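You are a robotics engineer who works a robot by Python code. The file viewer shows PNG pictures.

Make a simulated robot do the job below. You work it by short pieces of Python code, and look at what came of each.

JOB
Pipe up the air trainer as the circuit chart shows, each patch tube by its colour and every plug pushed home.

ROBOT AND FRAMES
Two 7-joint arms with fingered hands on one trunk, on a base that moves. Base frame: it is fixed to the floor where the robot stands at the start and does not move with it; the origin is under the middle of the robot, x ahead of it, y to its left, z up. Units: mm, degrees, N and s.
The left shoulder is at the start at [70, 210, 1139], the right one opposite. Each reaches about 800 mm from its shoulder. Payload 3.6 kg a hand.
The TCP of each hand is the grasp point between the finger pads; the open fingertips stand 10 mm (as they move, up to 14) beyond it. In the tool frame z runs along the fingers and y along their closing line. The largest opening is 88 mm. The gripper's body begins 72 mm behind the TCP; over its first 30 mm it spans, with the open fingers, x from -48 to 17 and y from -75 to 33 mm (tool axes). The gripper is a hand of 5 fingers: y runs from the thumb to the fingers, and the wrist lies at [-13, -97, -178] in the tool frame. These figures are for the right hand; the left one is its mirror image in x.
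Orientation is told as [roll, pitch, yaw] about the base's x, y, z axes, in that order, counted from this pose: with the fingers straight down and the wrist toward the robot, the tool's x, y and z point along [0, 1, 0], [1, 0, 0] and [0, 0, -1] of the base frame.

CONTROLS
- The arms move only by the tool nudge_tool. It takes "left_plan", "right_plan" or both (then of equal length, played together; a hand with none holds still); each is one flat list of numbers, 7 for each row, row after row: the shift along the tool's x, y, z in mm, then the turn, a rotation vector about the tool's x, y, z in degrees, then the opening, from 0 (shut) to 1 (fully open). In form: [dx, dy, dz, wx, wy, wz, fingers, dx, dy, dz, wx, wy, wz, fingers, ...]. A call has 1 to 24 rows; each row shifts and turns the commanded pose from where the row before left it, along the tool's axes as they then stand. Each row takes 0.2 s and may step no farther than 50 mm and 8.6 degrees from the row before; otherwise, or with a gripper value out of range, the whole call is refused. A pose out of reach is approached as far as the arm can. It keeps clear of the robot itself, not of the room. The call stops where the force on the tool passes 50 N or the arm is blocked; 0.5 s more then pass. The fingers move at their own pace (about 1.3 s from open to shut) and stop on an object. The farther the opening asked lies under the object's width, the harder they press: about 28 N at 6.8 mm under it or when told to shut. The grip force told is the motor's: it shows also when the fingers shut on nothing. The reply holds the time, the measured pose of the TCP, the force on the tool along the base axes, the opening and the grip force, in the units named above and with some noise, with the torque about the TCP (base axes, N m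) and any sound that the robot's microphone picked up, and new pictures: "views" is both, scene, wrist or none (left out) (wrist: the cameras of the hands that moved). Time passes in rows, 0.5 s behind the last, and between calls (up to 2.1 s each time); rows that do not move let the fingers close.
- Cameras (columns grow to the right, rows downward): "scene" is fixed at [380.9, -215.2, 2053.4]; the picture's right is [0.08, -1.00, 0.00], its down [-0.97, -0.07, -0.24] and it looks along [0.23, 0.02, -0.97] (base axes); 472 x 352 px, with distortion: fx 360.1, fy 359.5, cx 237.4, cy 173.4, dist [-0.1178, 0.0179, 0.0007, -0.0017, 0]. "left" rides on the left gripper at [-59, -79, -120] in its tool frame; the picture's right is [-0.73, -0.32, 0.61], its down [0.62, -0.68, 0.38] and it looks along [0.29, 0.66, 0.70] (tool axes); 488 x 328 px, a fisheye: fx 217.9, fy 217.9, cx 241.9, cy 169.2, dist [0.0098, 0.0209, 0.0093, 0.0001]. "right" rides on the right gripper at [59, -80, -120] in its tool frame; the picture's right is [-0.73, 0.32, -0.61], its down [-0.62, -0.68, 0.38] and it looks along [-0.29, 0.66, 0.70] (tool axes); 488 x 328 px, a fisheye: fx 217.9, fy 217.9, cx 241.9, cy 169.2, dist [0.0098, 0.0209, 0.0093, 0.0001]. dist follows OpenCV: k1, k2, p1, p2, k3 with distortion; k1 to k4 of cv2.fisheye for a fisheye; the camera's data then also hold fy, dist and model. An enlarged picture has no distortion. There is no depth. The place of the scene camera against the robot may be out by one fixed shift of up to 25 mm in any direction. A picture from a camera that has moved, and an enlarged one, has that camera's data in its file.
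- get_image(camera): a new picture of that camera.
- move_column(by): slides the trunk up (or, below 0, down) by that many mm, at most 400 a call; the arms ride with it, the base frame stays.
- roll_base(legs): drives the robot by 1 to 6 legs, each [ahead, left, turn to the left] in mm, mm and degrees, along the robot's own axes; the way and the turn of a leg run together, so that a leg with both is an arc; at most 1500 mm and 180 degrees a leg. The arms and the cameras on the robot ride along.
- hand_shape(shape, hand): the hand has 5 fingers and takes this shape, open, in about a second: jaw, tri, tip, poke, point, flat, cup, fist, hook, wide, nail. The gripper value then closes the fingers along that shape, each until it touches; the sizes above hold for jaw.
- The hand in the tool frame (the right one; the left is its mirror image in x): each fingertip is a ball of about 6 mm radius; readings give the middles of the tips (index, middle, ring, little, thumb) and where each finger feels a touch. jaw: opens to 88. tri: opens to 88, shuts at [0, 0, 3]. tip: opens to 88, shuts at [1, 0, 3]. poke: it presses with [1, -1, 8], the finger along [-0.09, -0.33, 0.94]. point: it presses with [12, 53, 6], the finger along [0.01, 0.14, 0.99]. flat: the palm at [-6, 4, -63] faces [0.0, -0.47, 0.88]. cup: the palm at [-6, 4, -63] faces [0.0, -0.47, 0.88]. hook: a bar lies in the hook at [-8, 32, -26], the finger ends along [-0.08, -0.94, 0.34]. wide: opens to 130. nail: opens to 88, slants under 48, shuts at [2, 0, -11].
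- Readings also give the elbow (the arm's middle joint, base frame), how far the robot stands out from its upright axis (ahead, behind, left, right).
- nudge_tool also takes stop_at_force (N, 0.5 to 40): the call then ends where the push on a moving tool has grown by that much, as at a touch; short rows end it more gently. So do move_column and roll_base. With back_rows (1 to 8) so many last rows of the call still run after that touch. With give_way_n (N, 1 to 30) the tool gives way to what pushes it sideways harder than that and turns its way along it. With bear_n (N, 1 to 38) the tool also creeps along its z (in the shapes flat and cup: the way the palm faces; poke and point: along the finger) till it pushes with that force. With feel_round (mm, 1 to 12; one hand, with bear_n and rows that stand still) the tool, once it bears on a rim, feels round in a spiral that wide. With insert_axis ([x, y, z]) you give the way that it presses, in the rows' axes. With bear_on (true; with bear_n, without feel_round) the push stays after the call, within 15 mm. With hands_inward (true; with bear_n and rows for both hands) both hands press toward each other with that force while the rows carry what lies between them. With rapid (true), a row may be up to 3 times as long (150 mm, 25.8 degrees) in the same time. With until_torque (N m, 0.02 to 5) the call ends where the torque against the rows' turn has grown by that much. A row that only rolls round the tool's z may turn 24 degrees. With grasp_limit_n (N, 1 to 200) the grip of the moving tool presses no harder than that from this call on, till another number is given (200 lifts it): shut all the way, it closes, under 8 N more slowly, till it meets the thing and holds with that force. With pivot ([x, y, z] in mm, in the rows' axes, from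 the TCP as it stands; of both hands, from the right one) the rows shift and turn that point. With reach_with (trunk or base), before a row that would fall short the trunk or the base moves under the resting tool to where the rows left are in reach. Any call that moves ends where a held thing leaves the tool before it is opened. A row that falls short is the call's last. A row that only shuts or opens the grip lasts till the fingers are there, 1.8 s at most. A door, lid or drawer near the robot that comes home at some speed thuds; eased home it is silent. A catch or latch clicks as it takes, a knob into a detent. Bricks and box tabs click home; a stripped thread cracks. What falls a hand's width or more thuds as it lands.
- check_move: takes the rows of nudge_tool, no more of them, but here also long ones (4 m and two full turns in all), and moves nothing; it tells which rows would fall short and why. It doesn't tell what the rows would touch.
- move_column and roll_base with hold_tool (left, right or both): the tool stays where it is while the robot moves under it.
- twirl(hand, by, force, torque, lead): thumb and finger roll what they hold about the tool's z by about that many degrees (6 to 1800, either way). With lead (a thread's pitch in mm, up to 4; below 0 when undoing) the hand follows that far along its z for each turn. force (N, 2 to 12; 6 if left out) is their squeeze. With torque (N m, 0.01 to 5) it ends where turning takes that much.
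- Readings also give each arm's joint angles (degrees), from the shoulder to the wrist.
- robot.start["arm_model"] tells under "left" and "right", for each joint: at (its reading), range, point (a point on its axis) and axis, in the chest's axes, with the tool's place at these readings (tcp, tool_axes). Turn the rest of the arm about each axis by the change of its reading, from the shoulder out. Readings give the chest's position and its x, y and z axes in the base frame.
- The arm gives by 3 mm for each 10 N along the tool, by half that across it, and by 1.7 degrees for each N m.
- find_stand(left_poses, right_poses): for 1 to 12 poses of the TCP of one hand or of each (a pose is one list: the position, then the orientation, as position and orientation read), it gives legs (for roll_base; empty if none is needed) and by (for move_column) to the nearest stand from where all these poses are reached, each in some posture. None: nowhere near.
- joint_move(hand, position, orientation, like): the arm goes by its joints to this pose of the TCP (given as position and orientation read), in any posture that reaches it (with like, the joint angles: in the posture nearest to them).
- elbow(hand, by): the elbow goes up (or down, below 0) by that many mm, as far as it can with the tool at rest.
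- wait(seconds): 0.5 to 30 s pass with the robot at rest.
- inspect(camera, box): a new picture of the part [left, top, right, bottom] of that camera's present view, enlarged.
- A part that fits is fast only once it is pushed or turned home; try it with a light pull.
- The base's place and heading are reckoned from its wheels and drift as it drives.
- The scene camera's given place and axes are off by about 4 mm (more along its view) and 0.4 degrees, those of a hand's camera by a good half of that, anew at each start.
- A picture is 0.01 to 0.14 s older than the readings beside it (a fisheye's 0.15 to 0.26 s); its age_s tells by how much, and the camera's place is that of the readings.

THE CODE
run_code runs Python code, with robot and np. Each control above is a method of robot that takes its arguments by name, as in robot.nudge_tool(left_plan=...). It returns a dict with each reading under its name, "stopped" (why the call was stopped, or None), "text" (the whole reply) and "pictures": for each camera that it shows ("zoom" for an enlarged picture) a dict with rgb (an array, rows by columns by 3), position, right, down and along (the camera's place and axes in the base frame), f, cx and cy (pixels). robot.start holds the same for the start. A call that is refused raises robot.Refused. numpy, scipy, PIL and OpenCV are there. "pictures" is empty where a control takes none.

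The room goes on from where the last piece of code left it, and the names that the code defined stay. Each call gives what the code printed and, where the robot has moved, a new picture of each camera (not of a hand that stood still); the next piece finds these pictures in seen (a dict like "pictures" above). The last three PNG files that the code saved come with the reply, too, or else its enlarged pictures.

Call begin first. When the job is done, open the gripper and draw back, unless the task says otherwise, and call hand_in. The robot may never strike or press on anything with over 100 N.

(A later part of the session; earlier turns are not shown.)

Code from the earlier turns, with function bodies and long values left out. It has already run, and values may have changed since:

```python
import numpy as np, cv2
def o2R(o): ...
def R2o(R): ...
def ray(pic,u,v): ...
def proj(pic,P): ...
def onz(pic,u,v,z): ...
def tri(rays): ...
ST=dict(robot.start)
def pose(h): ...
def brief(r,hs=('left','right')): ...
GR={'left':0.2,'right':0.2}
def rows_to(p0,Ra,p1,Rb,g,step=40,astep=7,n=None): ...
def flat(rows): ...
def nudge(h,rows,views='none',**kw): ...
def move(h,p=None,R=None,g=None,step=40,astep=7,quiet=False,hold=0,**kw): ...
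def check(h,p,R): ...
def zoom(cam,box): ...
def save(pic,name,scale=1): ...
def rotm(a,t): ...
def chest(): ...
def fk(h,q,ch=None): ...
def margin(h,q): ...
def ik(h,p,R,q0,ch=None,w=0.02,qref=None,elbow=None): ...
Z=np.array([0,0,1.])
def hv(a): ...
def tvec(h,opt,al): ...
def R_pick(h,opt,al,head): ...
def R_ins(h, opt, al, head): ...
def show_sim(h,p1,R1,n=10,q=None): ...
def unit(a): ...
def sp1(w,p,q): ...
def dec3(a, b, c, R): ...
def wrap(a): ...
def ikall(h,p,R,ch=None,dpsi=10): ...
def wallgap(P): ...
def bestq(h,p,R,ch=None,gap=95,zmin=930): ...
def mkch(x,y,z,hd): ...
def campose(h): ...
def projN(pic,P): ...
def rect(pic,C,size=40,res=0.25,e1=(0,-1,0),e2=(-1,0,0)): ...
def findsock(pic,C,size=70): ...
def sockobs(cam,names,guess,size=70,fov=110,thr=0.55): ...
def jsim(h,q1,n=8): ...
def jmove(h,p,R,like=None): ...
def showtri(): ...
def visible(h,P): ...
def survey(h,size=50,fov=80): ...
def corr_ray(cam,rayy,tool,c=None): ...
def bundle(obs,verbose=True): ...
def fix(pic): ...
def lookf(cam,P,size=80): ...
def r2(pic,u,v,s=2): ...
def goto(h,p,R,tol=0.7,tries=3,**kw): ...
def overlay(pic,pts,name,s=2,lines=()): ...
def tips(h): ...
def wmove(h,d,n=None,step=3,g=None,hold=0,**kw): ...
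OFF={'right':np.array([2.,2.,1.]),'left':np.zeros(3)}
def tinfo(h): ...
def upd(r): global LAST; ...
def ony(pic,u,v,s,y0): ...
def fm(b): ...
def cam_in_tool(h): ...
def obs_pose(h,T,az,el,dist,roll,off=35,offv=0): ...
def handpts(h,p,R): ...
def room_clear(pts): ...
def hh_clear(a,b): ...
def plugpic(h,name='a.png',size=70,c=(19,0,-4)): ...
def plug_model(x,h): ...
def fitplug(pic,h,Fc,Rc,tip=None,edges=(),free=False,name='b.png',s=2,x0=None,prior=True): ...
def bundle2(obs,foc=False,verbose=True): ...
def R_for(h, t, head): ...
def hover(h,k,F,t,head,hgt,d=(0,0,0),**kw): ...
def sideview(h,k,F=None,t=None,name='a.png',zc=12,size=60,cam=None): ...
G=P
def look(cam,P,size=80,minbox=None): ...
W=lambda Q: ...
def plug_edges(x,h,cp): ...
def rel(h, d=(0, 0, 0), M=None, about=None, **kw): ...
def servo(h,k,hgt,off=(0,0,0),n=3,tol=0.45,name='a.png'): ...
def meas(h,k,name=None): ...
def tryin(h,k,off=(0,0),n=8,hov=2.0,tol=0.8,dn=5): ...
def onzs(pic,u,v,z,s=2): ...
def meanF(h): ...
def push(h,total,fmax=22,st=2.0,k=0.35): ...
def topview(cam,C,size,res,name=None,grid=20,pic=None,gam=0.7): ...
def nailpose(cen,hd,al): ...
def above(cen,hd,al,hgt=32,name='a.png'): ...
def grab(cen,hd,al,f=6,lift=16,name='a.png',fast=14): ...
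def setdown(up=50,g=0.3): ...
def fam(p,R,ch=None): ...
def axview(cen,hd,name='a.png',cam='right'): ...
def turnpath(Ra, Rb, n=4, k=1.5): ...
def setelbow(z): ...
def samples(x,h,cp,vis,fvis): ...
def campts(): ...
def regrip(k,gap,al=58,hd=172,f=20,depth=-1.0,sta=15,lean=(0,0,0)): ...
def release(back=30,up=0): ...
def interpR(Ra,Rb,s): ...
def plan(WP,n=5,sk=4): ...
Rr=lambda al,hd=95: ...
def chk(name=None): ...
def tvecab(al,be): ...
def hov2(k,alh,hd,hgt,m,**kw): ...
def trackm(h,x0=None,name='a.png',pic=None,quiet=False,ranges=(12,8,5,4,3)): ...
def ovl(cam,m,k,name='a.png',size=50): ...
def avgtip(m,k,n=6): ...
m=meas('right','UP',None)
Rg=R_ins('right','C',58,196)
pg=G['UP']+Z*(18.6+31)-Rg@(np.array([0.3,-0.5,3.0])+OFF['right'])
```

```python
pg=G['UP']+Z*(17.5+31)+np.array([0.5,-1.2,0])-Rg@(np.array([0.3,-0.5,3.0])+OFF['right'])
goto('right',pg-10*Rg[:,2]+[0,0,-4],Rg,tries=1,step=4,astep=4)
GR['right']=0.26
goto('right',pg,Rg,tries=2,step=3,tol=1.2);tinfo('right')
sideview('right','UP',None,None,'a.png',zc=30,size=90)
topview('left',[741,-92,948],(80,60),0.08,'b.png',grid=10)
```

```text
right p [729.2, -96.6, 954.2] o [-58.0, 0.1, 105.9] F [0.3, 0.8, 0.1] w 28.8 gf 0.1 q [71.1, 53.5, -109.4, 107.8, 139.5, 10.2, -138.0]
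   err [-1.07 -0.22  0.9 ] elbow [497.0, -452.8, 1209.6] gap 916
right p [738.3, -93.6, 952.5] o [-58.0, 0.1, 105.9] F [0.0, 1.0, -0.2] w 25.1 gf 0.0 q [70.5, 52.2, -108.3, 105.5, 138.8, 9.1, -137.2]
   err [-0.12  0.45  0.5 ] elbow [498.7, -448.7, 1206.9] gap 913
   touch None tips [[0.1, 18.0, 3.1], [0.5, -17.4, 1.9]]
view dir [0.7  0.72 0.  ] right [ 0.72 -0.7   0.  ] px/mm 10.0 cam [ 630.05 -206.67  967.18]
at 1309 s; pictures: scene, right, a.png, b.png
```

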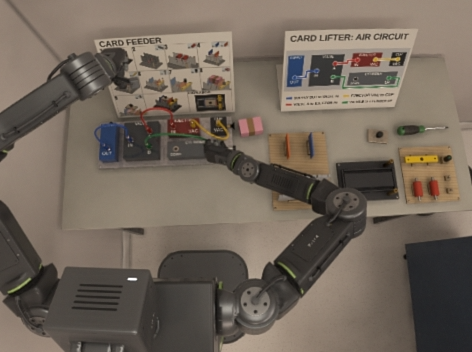

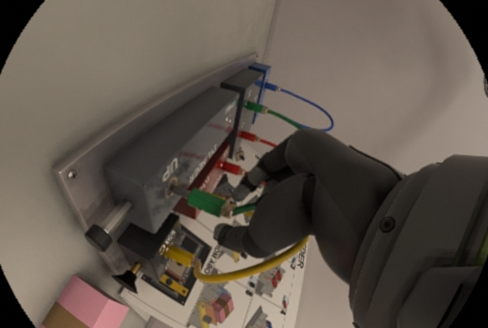

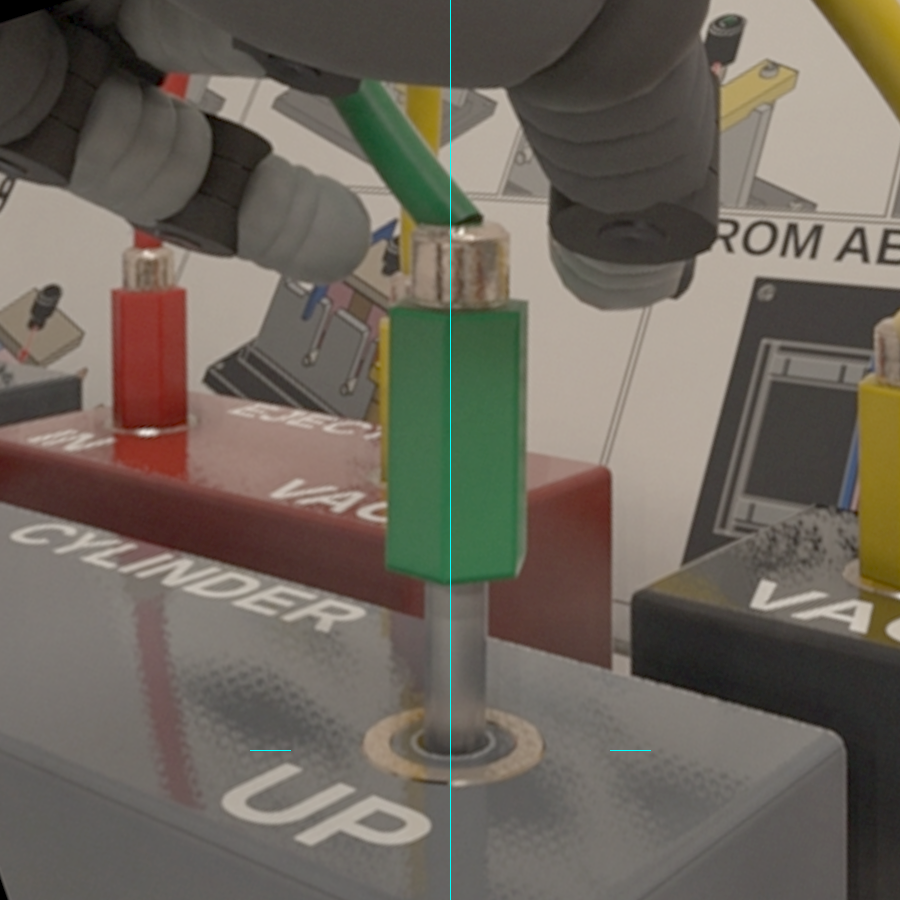

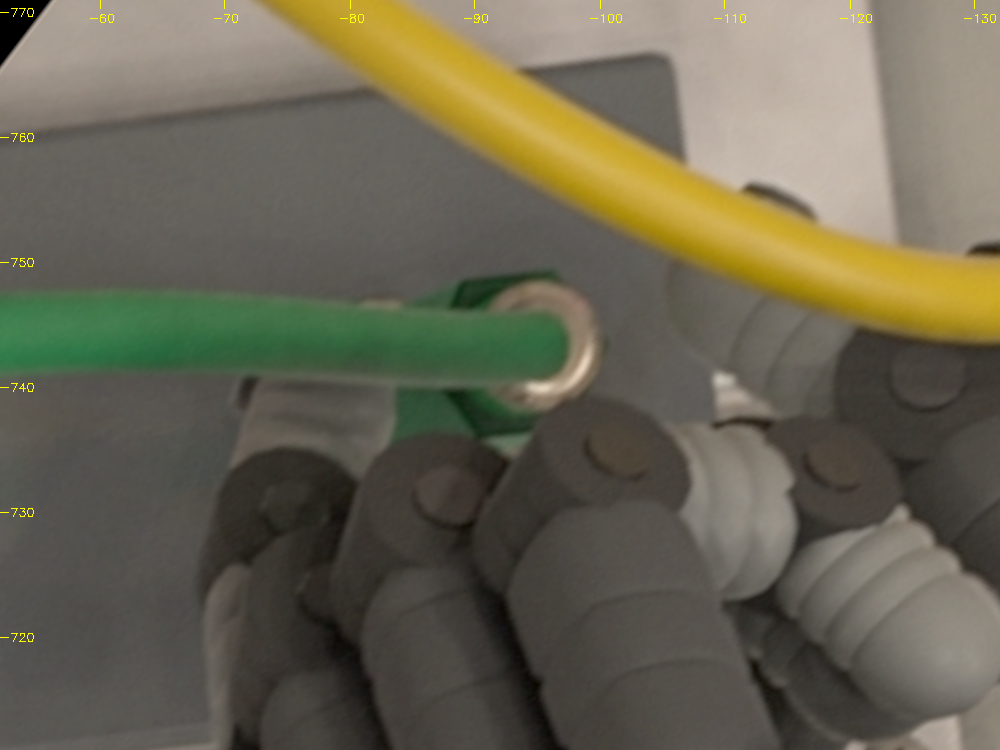

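```python
r=wmove('right',[0.2,0,-0.3],g=0.0,n=1,hold=4,grasp_limit_n=14);tinfo('right')
ft=ST['right_fingertips'];sep=ft[0][1]-ft[4][1];print('sep',sep)
sideview('right','UP',None,None,'b.png',zc=28,size=90)
if sep>15.5 and ST['right_finger_force']>10:
    wmove('right',[0.4,0,-0.5],n=1)
    Fm=push('right',28,fmax=18.5,k=0.15);tinfo('right')
    sideview('right','UP',None,None,'a.png',zc=22,size=90)
```

```text
right p [738.2, -93.6, 952.5] o [-58.0, 0.1, 105.9] F [0.1, 0.8, 1.1] w 4.4 gf 14.4 q [70.4, 52.2, -108.2, 105.4, 138.8, 9.0, -137.1]
   touch [[2.3, 4.3, 1.9], None, None, None, [0.4, -5.3, 2.2]] tips [[1.2, 7.0, 3.0], [0.0, -9.3, 2.6]]
sep 16.3
view dir [0.7  0.72 0.  ] right [ 0.72 -0.7   0.  ] px/mm 10.0 cam [ 630.05 -206.67  967.18]
right p [738.2, -93.8, 952.3] o [-58.1, 0.2, 105.9] F [-0.3, 0.4, 1.9] w 4.4 gf 14.3 q [70.2, 52.2, -108.0, 105.4, 138.6, 9.0, -137.1]
  z 949.3 [739.1 -93.8] F [0.1  0.99 5.25] w 4.4 
  z 948.6 [739.2 -94.7] F [0.39 1.28 4.68] w 4.4 
  z 946.7 [739.4 -93.9] F [-0.03  0.35  3.41] w 4.4 
  z 944.9 [739.  -92.6] F [0.27 0.67 5.19] w 4.4 
  z 945.0 [738.7 -91.8] F [0.56 0.65 6.87] w 4.4 
  z 942.9 [738.6 -92.8] F [-0.04  0.84  9.16] w 4.4 
  z 940.9 [737.7 -92.6] F [ 0.11  1.23 11.47] w 4.4 
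  z 941.0 [738.3 -92.4] F [ 0.12  1.36 12.78] w 4.4 
  z 936.5 [739.1 -91.9] F [0.5  1.09 9.99] w 4.4 
  z 936.2 [739.2 -93.4] F [0.35 1.35 9.97] w 4.4 
  z 932.7 [738.5 -92.1] F [ 0.75  0.89 10.32] w 4.4 
   >> heard: snap
  z 931.4 [739.  -92.1] F [ 0.95  0.63 11.13] w 4.4 
  z 930.8 [739.3 -91.9] F [ 1.25  0.71 12.65] w 4.4 
  z 930.4 [739.6 -92.1] F [ 0.15  0.64 15.84] w 4.4 
  z 930.3 [739.8 -92.3] F [ 1.52 -1.39 21.63] w 4.8 
   touch [[1.7, 5.8, 3.6], None, None, None, [-2.0, -4.1, 0.4]] tips [[1.0, 5.4, 3.6], [-3.2, -7.6, 2.1]]
view dir [0.7  0.71 0.  ] right [ 0.71 -0.7   0.  ] px/mm 10.0 cam [ 630.34 -205.26  941.24]
at 1326 s; pictures: scene, right, b.png, a.png
```

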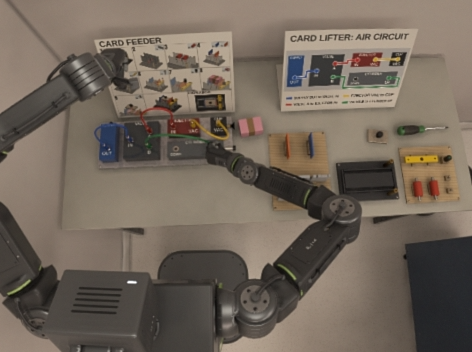

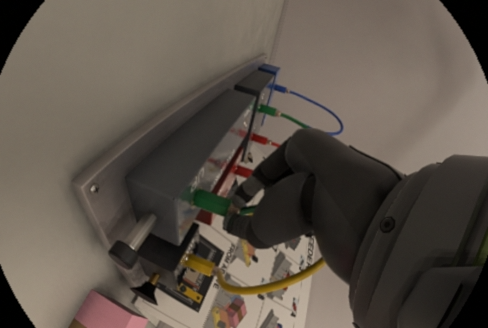

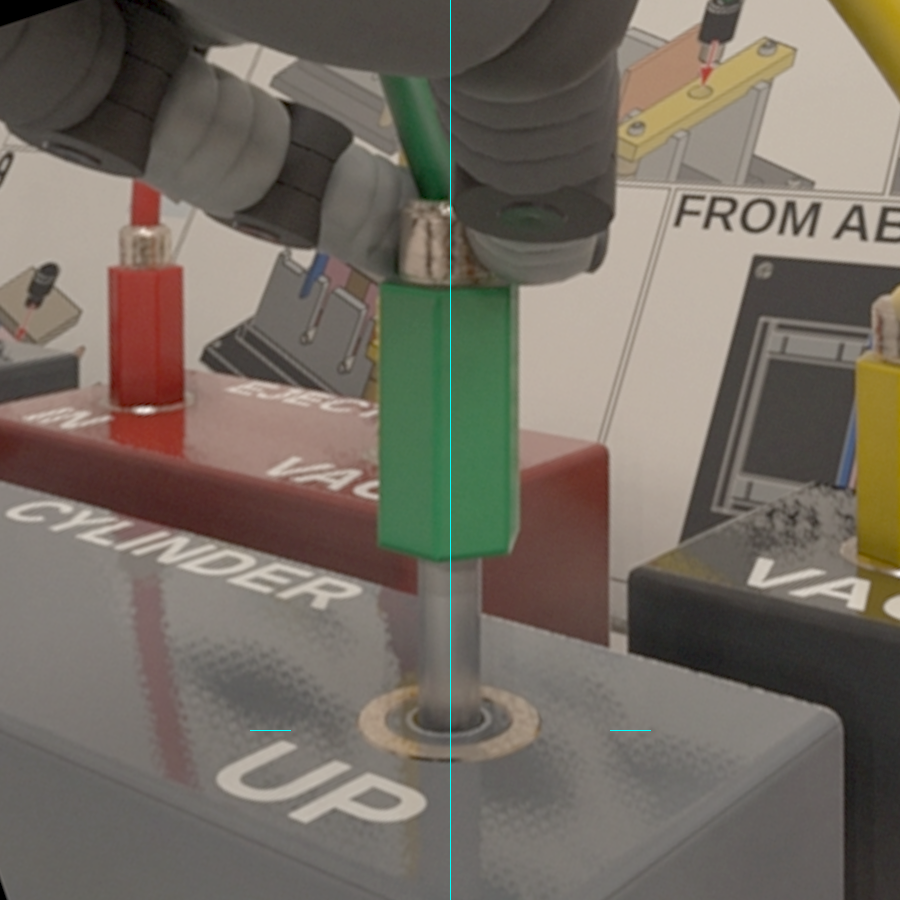

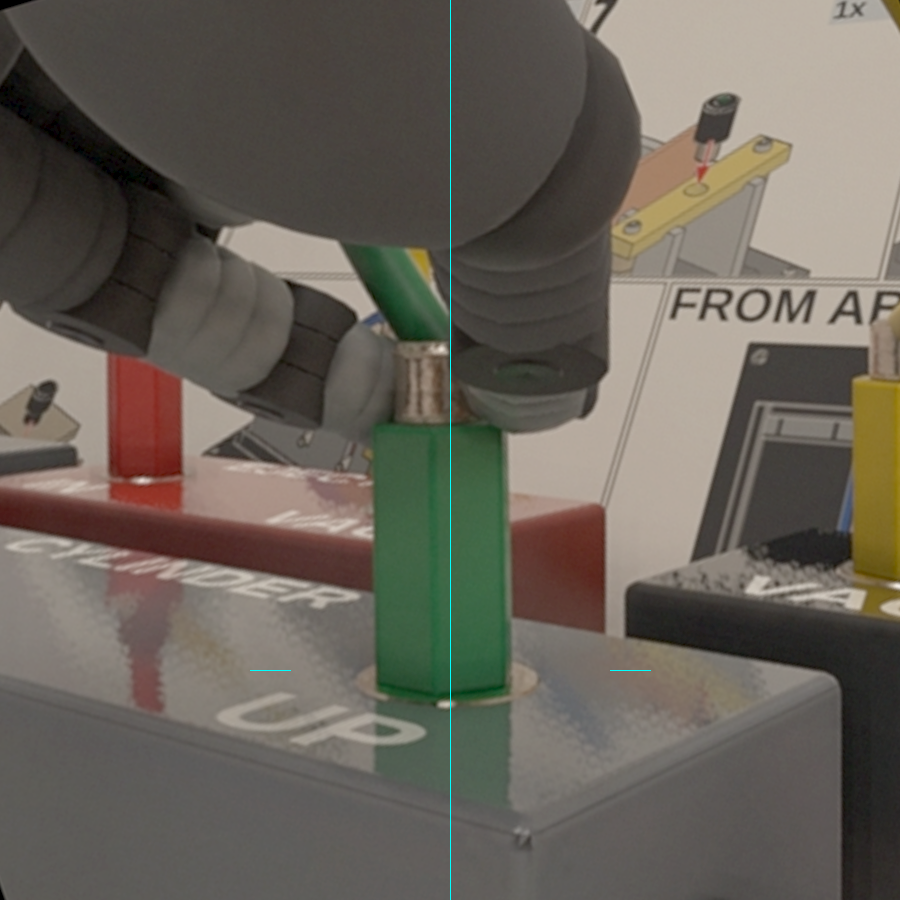

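```python
release(50,10)
wmove('right',[-60,0,25],step=12)
a=robot.inspect(camera='scene',box=[276,24,412,118])['pictures']['zoom']['rgb']
save(cv2.resize(np.asarray(a,np.uint8),None,fx=2,fy=2,interpolation=cv2.INTER_CUBIC),'a.png')
topview('left',[750,80,900],(520,300),0.5,'b.png',grid=50)
```

```text
right p [730.1, -95.5, 931.3] o [-58.1, 0.1, 105.8] F [-0.2, -0.3, 0.1] w 29.4 gf 0.0 q [64.4, 52.3, -104.6, 104.3, 133.3, 9.1, -135.4]
right p [691.4, -107.4, 940.1] o [-58.1, 0.1, 105.8] F [-0.3, 0.3, 1.0] w 29.4 gf 0.2 q [67.5, 57.1, -110.7, 113.4, 134.7, 14.3, -137.7]
right p [631.7, -107.8, 965.2] o [-58.1, 0.1, 105.8] F [0.2, -0.7, 0.4] w 29.4 gf 0.1 q [74.1, 61.8, -120.7, 127.7, 141.0, 23.5, -145.8]
at 1334 s; pictures: scene, right, a.png, b.png
```

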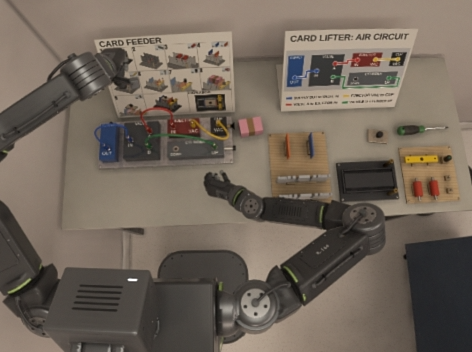

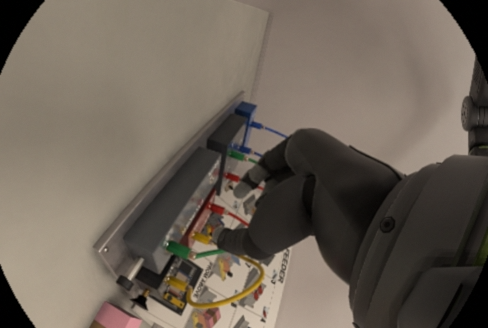

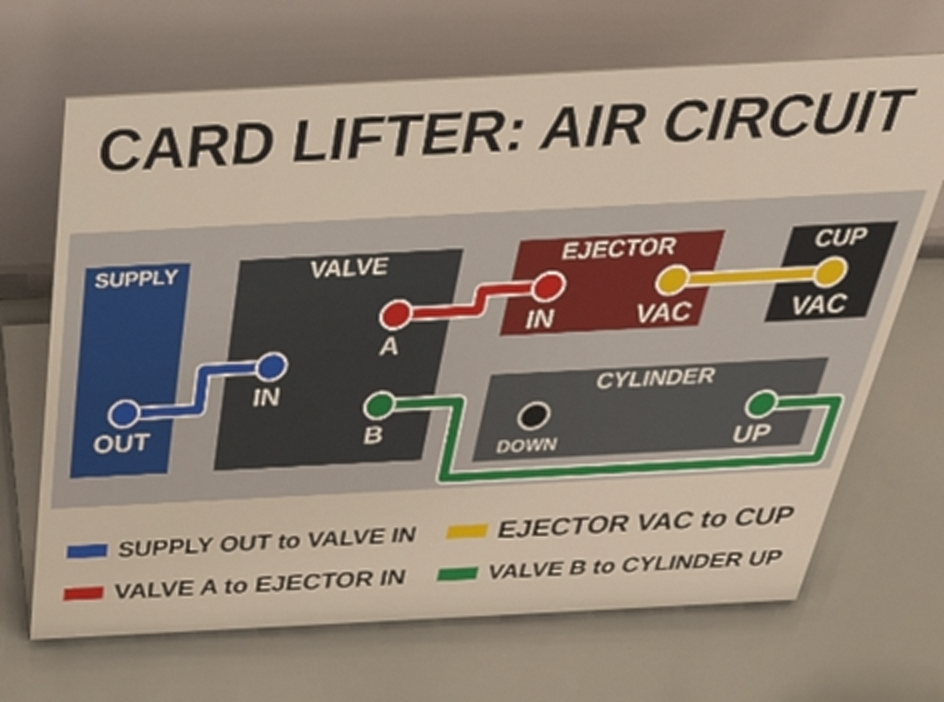

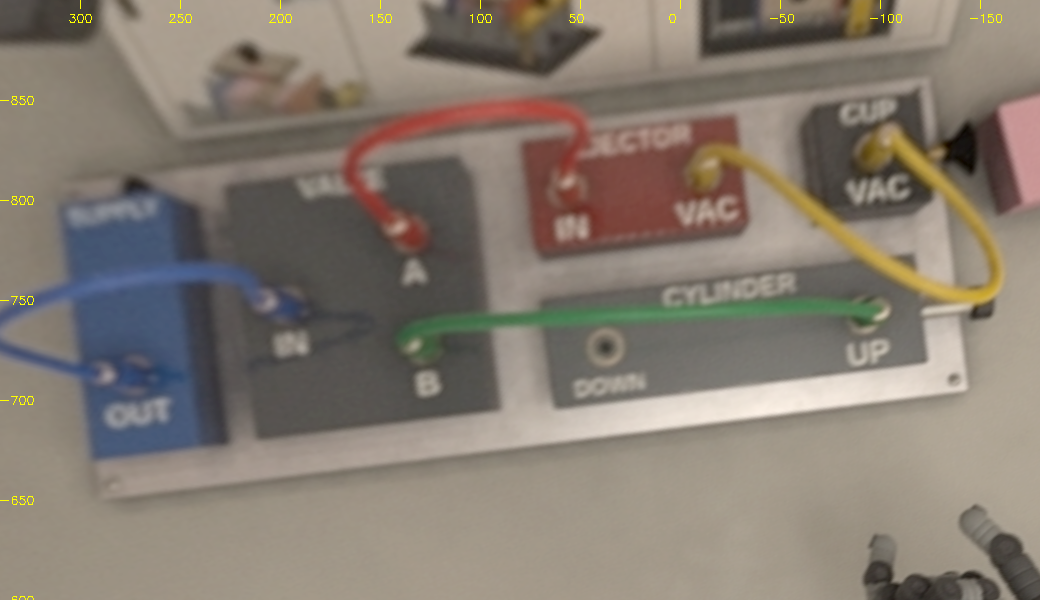

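```python
def tile(ks):
    ims=[]
    for k in ks:
        im=sideview('right',k,None,None,None,zc=14,size=50)
        im=cv2.resize(im,(450,450),interpolation=cv2.INTER_AREA).copy();cv2.putText(im,k,(8,28),0,0.9,(255,255,0),2);ims.append(im)
    return np.vstack([np.hstack(ims[:2]),np.hstack(ims[2:])])
Rv=R_ins('right','C',70,185)
check('right',[635,0,952],Rv)
r=goto('right',np.array([635,0,952.]),Rv,tries=1,step=16,astep=5)
upd(robot.wait(seconds=0.5))
save(tile(['EIN','VAC','CUP','UP']),'a.png')
```

```text
every row is in reach
right fingertips at the last pose, as now bent (base frame): [[635.0, 20.0, 952.0], [600.0, -6.0, 973.0], [599.0, -9.0, 989.0], [597.0, -10.0, 1000.0], [638.0, -21.0, 952.0]]
right p [634.6, 0.5, 954.2] o [-69.9, -0.1, 95.2] F [-1.3, 0.5, 0.3] w 29.5 gf 0.0 q [62.4, 34.8, -116.5, 120.2, 142.4, 58.1, -152.8]
   err [-0.4  0.5  2.2] elbow [526.7, -372.2, 1151.7] gap 839
view dir [0.9  0.44 0.  ] right [ 0.44 -0.9   0.  ] px/mm 18.0 cam [506.92 -90.02 938.32]
view dir [0.97 0.25 0.  ] right [ 0.25 -0.97  0.  ] px/mm 18.0 cam [506.92 -90.02 938.32]
view dir [ 1.   -0.02  0.  ] right [-0.02 -1.    0.  ] px/mm 18.0 cam [506.92 -90.02 938.32]
view dir [ 1.   -0.01  0.  ] right [-0.01 -1.    0.  ] px/mm 18.0 cam [506.92 -90.02 938.32]
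at 1337 s; pictures: scene, right, a.png
```

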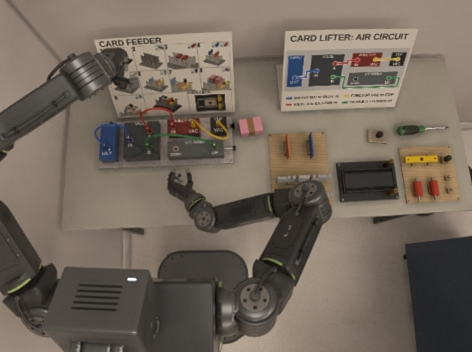

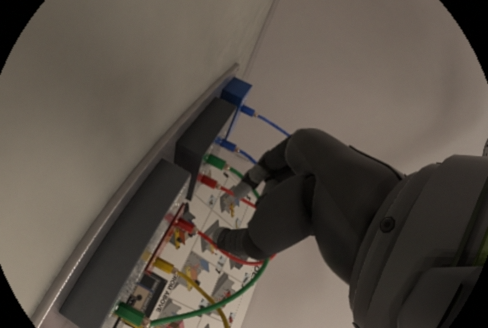

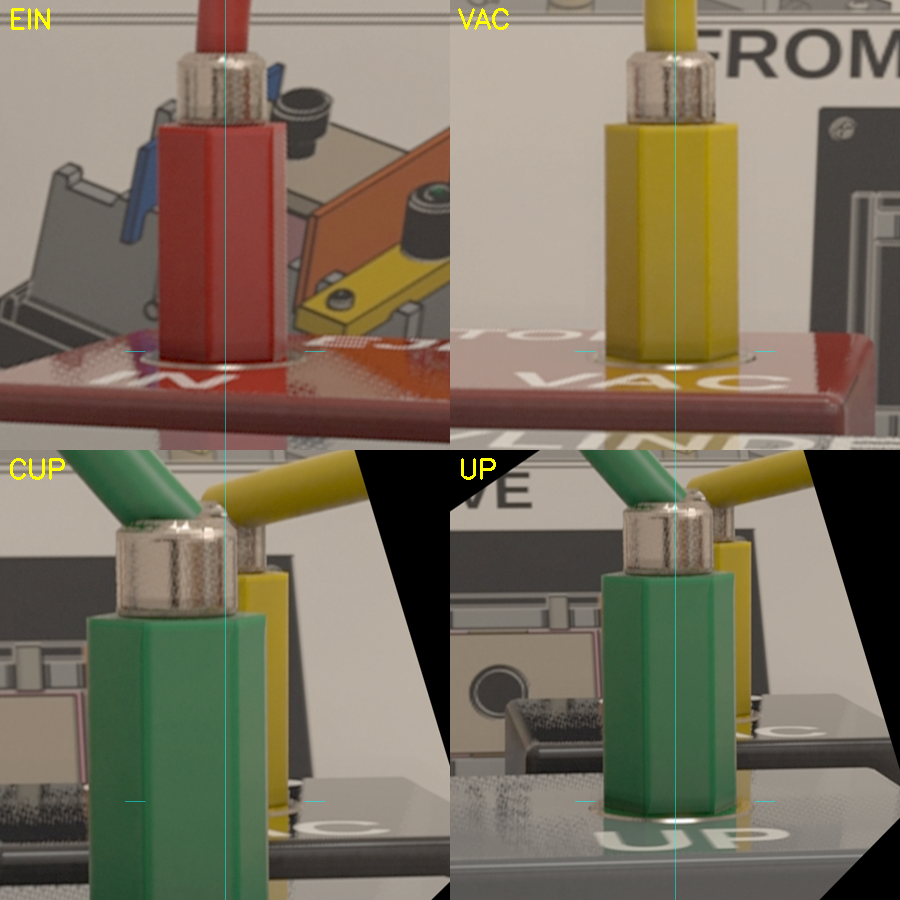

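```python
r=goto('right',np.array([632,-45,952.]),Rv,tries=1,step=16,astep=5)
upd(robot.wait(seconds=0.5))
save(tile(['CUP','UP','VAC','EIN']),'a.png')
Rv2=R_ins('right','C',70,180)
c=check('right',[625,130,952],Rv2)
r=goto('right',np.array([625,130,952.]),Rv2,tries=1,step=16,astep=5)
upd(robot.wait(seconds=0.5))
save(tile(['OUT','IN','A','B']),'b.png')
```

```text
right p [632.0, -44.3, 950.6] o [-69.7, -0.1, 95.2] F [0.5, 0.4, 0.2] w 29.5 gf 0.1 q [62.5, 43.4, -118.5, 123.5, 136.3, 54.5, -149.6]
   err [ 0.   0.7 -1.4] elbow [507.3, -410.8, 1163.8] gap 876
view dir [0.99 0.12 0.  ] right [ 0.12 -0.99  0.  ] px/mm 18.0 cam [ 504.42 -135.32  936.02]
view dir [0.98 0.18 0.  ] right [ 0.18 -0.98  0.  ] px/mm 18.0 cam [ 504.42 -135.32  936.02]
view dir [0.93 0.37 0.  ] right [ 0.37 -0.93  0.  ] px/mm 18.0 cam [ 504.42 -135.32  936.02]
view dir [0.84 0.54 0.  ] right [ 0.54 -0.84  0.  ] px/mm 18.0 cam [ 504.42 -135.32  936.02]
every row is in reach
right fingertips at the last pose, as now bent (base frame): [[628.0, 149.0, 952.0], [591.0, 126.0, 973.0], [589.0, 124.0, 988.0], [587.0, 123.0, 1000.0], [627.0, 108.0, 952.0]]
right p [624.1, 130.5, 952.1] o [-69.7, 0.2, 89.9] F [0.6, 0.5, -0.5] w 29.5 gf 0.0 q [56.5, 8.8, -108.9, 103.4, 154.0, 69.5, -160.2]
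   err [-0.9  0.5  0.1] elbow [535.9, -239.3, 1108.7] gap 707
view dir [0.71 0.7  0.  ] right [ 0.7  -0.71  0.  ] px/mm 18.0 cam [489.18  52.02 938.94]
view dir [0.87 0.49 0.  ] right [ 0.49 -0.87  0.  ] px/mm 18.0 cam [489.18  52.02 938.94]
view dir [0.96 0.27 0.  ] right [ 0.27 -0.96  0.  ] px/mm 18.0 cam [489.18  52.02 938.94]
view dir [0.95 0.3  0.  ] right [ 0.3  -0.95  0.  ] px/mm 18.0 cam [489.18  52.02 938.94]
at 1342 s; pictures: scene, right, a.png, b.png
```

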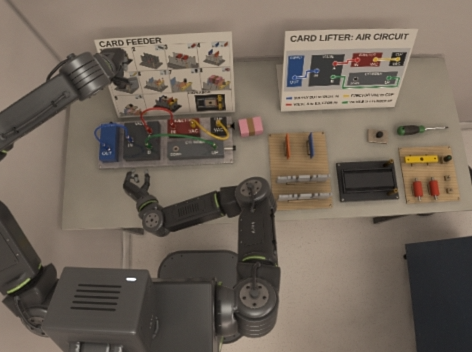

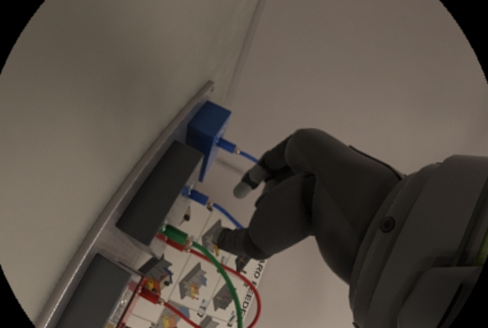

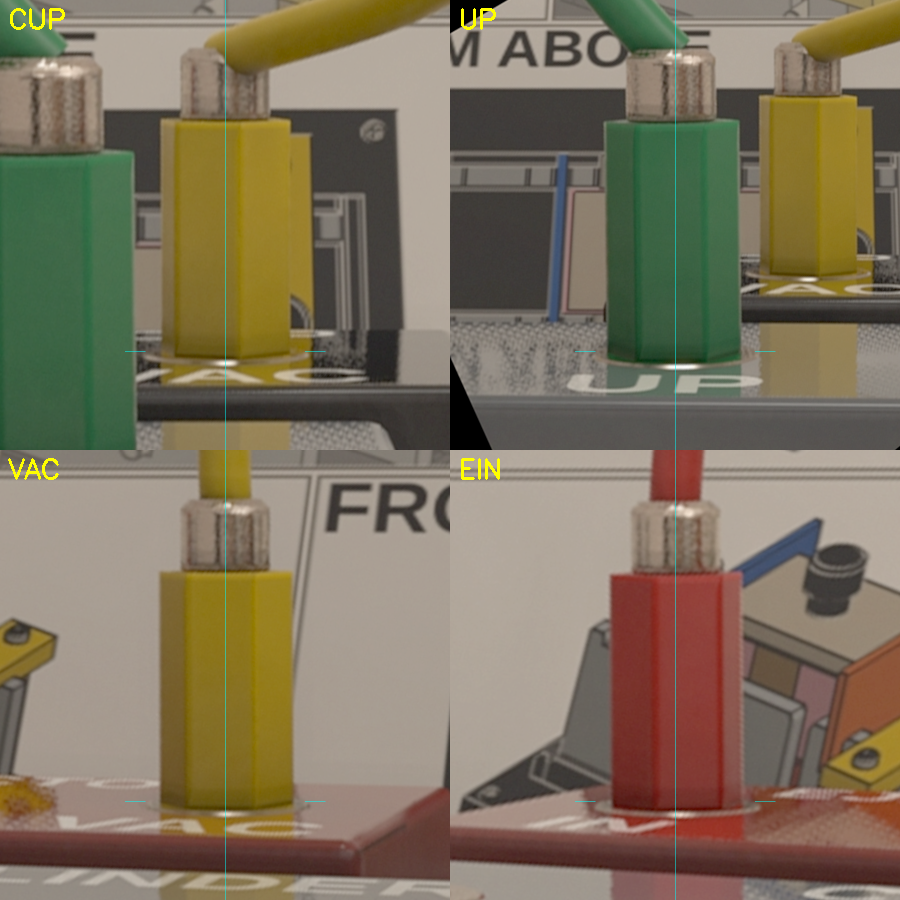

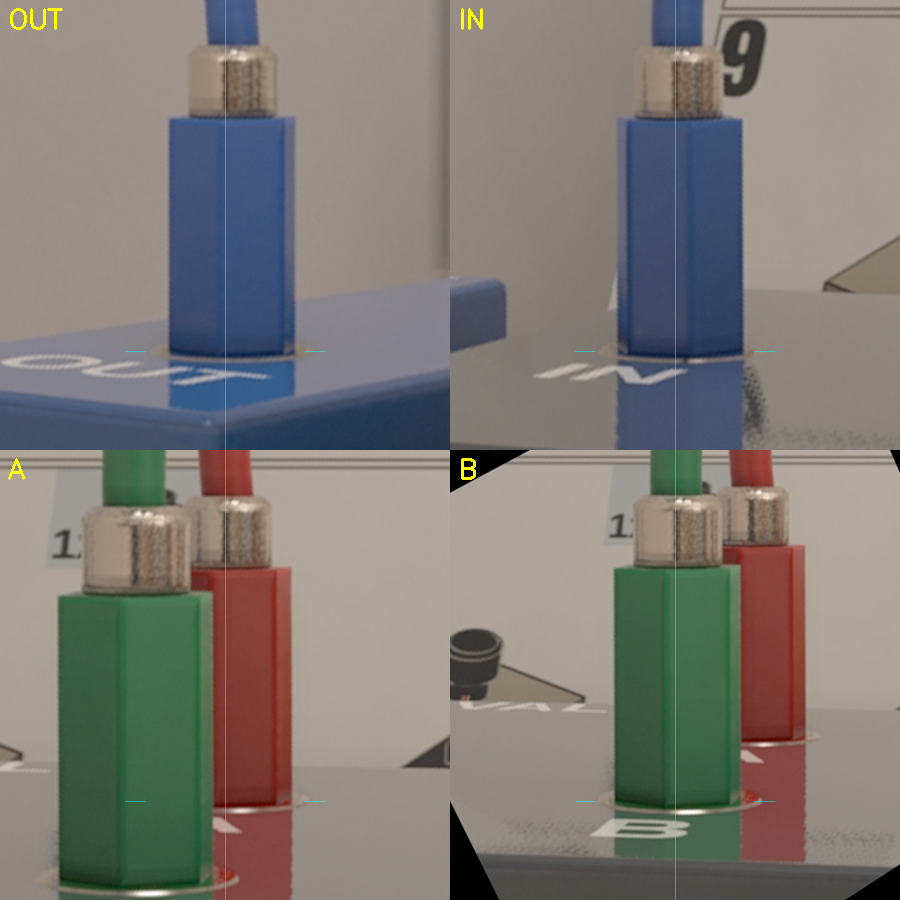

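```python
Rv3=R_ins('right','C',60,185)
c=check('right',[590,-60,1120],Rv3)
r=goto('right',np.array([610,60,1040.]),Rv2,tries=1,step=20,astep=5)
r=goto('right',np.array([590,-60,1120.]),Rv3,tries=1,step=20,astep=5)
r=upd(robot.nudge_tool(left_plan=[0,0,0,0,0,0,1.0]*3,right_plan=[0,0,0,0,0,0,1.0]*3));GR['right']=1.0;GR['left']=1.0
r=upd(robot.wait(seconds=3));brief(r)
a=np.asarray(robot.start['pictures']['scene']['rgb'],np.uint8);b=np.asarray(robot.get_image(camera='scene')['pictures']['scene']['rgb'],np.uint8)
save(cv2.resize(np.vstack([a[20:240,50:],b[20:240,50:]]),None,fx=2.4,fy=2.4,interpolation=cv2.INTER_CUBIC),'a.png')
save(np.asarray(robot.inspect(camera='scene',box=[88,95,272,180])['pictures']['zoom']['rgb'],np.uint8),'b.png')
```

```text
right hand would fall short: row 7, 8, 9, 10, 11, 12 (row 7: joint 5, 7 at its end (1 is at the shoulder); short by 21.0 mm and 1.0 degrees; the last pose is in reach with the trunk moved by 100.0 mm; with reach_with the robot looks for a place from which the rows are in reach)
right fingertips at the last pose, as now bent (base frame): [[591.0, -41.0, 1119.0], [560.0, -66.0, 1146.0], [561.0, -69.0, 1162.0], [561.0, -70.0, 1173.0], [594.0, -82.0, 1120.0]]
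right p [610.9, 58.0, 1039.1] o [-70.0, 0.1, 90.0] F [0.1, 0.0, 0.3] w 29.5 gf 0.1 q [64.4, 22.6, -106.2, 128.8, 160.5, 77.3, -167.1]
   err [ 0.9 -2.  -0.9] elbow [552.6, -305.8, 1151.9] gap 775
right p [605.6, 30.4, 1060.5] o [-67.9, -0.2, 91.2] F [-0.4, 1.2, -0.3] w 29.5 gf 0.1 q [62.7, 30.5, -101.0, 136.5, 163.9, 74.7, -171.9]
   err [ 15.6  90.4 -59.5] elbow [543.5, -349.9, 1148.7] gap 819
left p [770.7, 90.2, 1298.5] o [-0.1, -0.2, 5.7] F [-0.8, -0.3, -0.6] w 81.8 gf 0.0 q [129.5, 24.1, -111.5, 86.3, 93.7, -69.4, 61.1]
right p [605.5, 30.4, 1060.5] o [-67.9, -0.2, 91.2] F [-0.3, 0.0, -0.3] w 77.6 gf 0.0 q [62.7, 30.5, -101.0, 136.5, 163.9, 74.7, -171.9]
at 1355 s; pictures: scene, right, left, a.png, b.png
```

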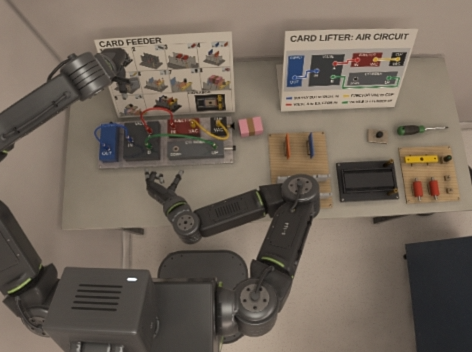

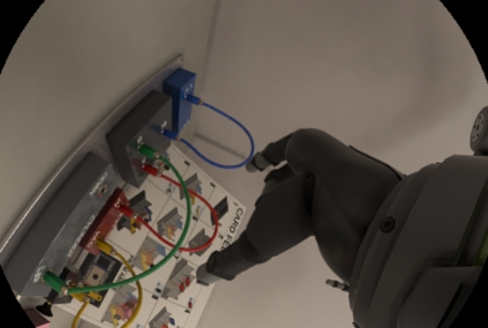

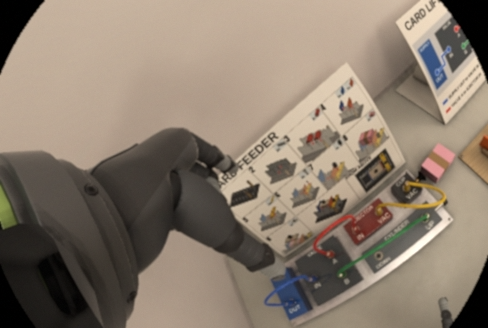

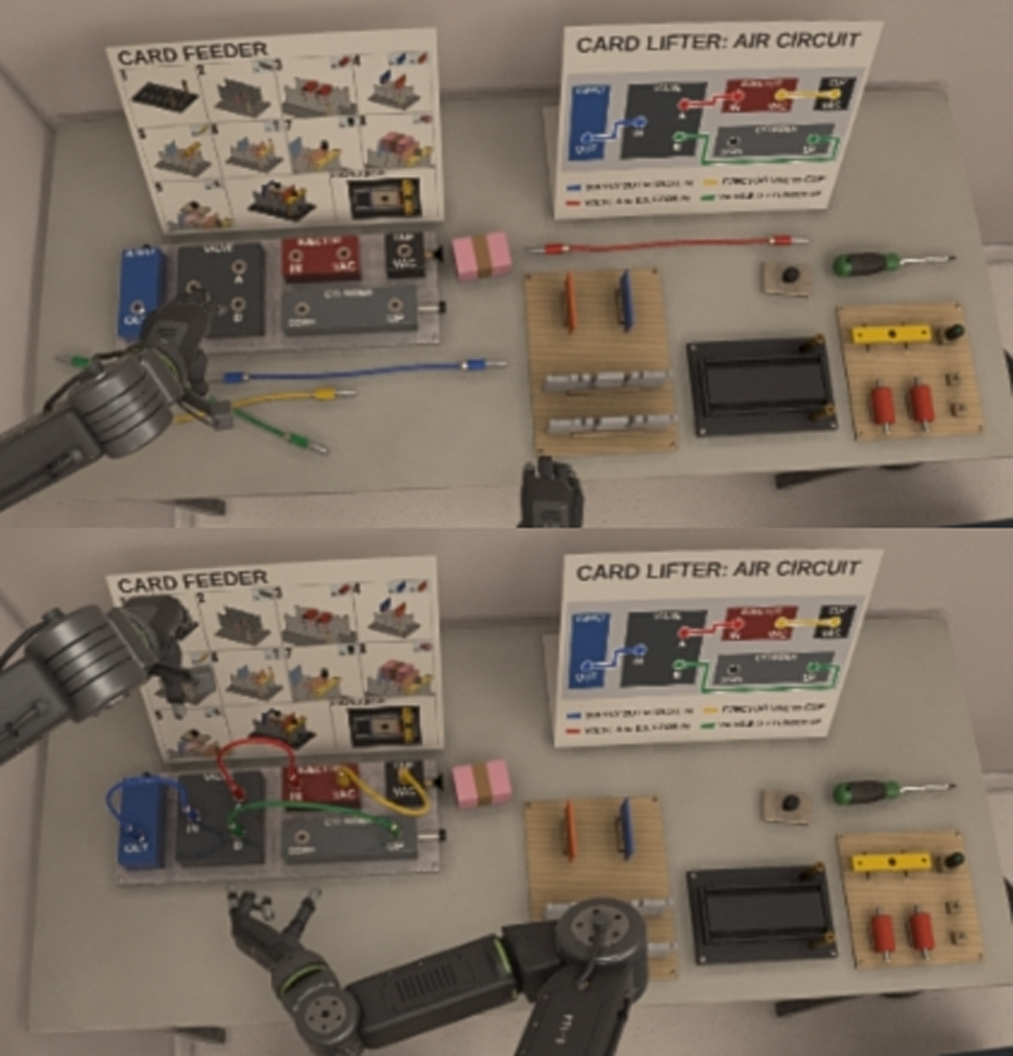

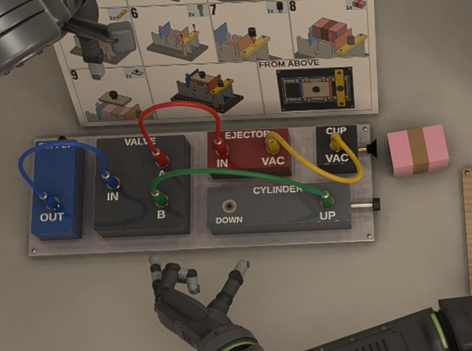

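Request:
hand_in()

```text
Handed in.
```

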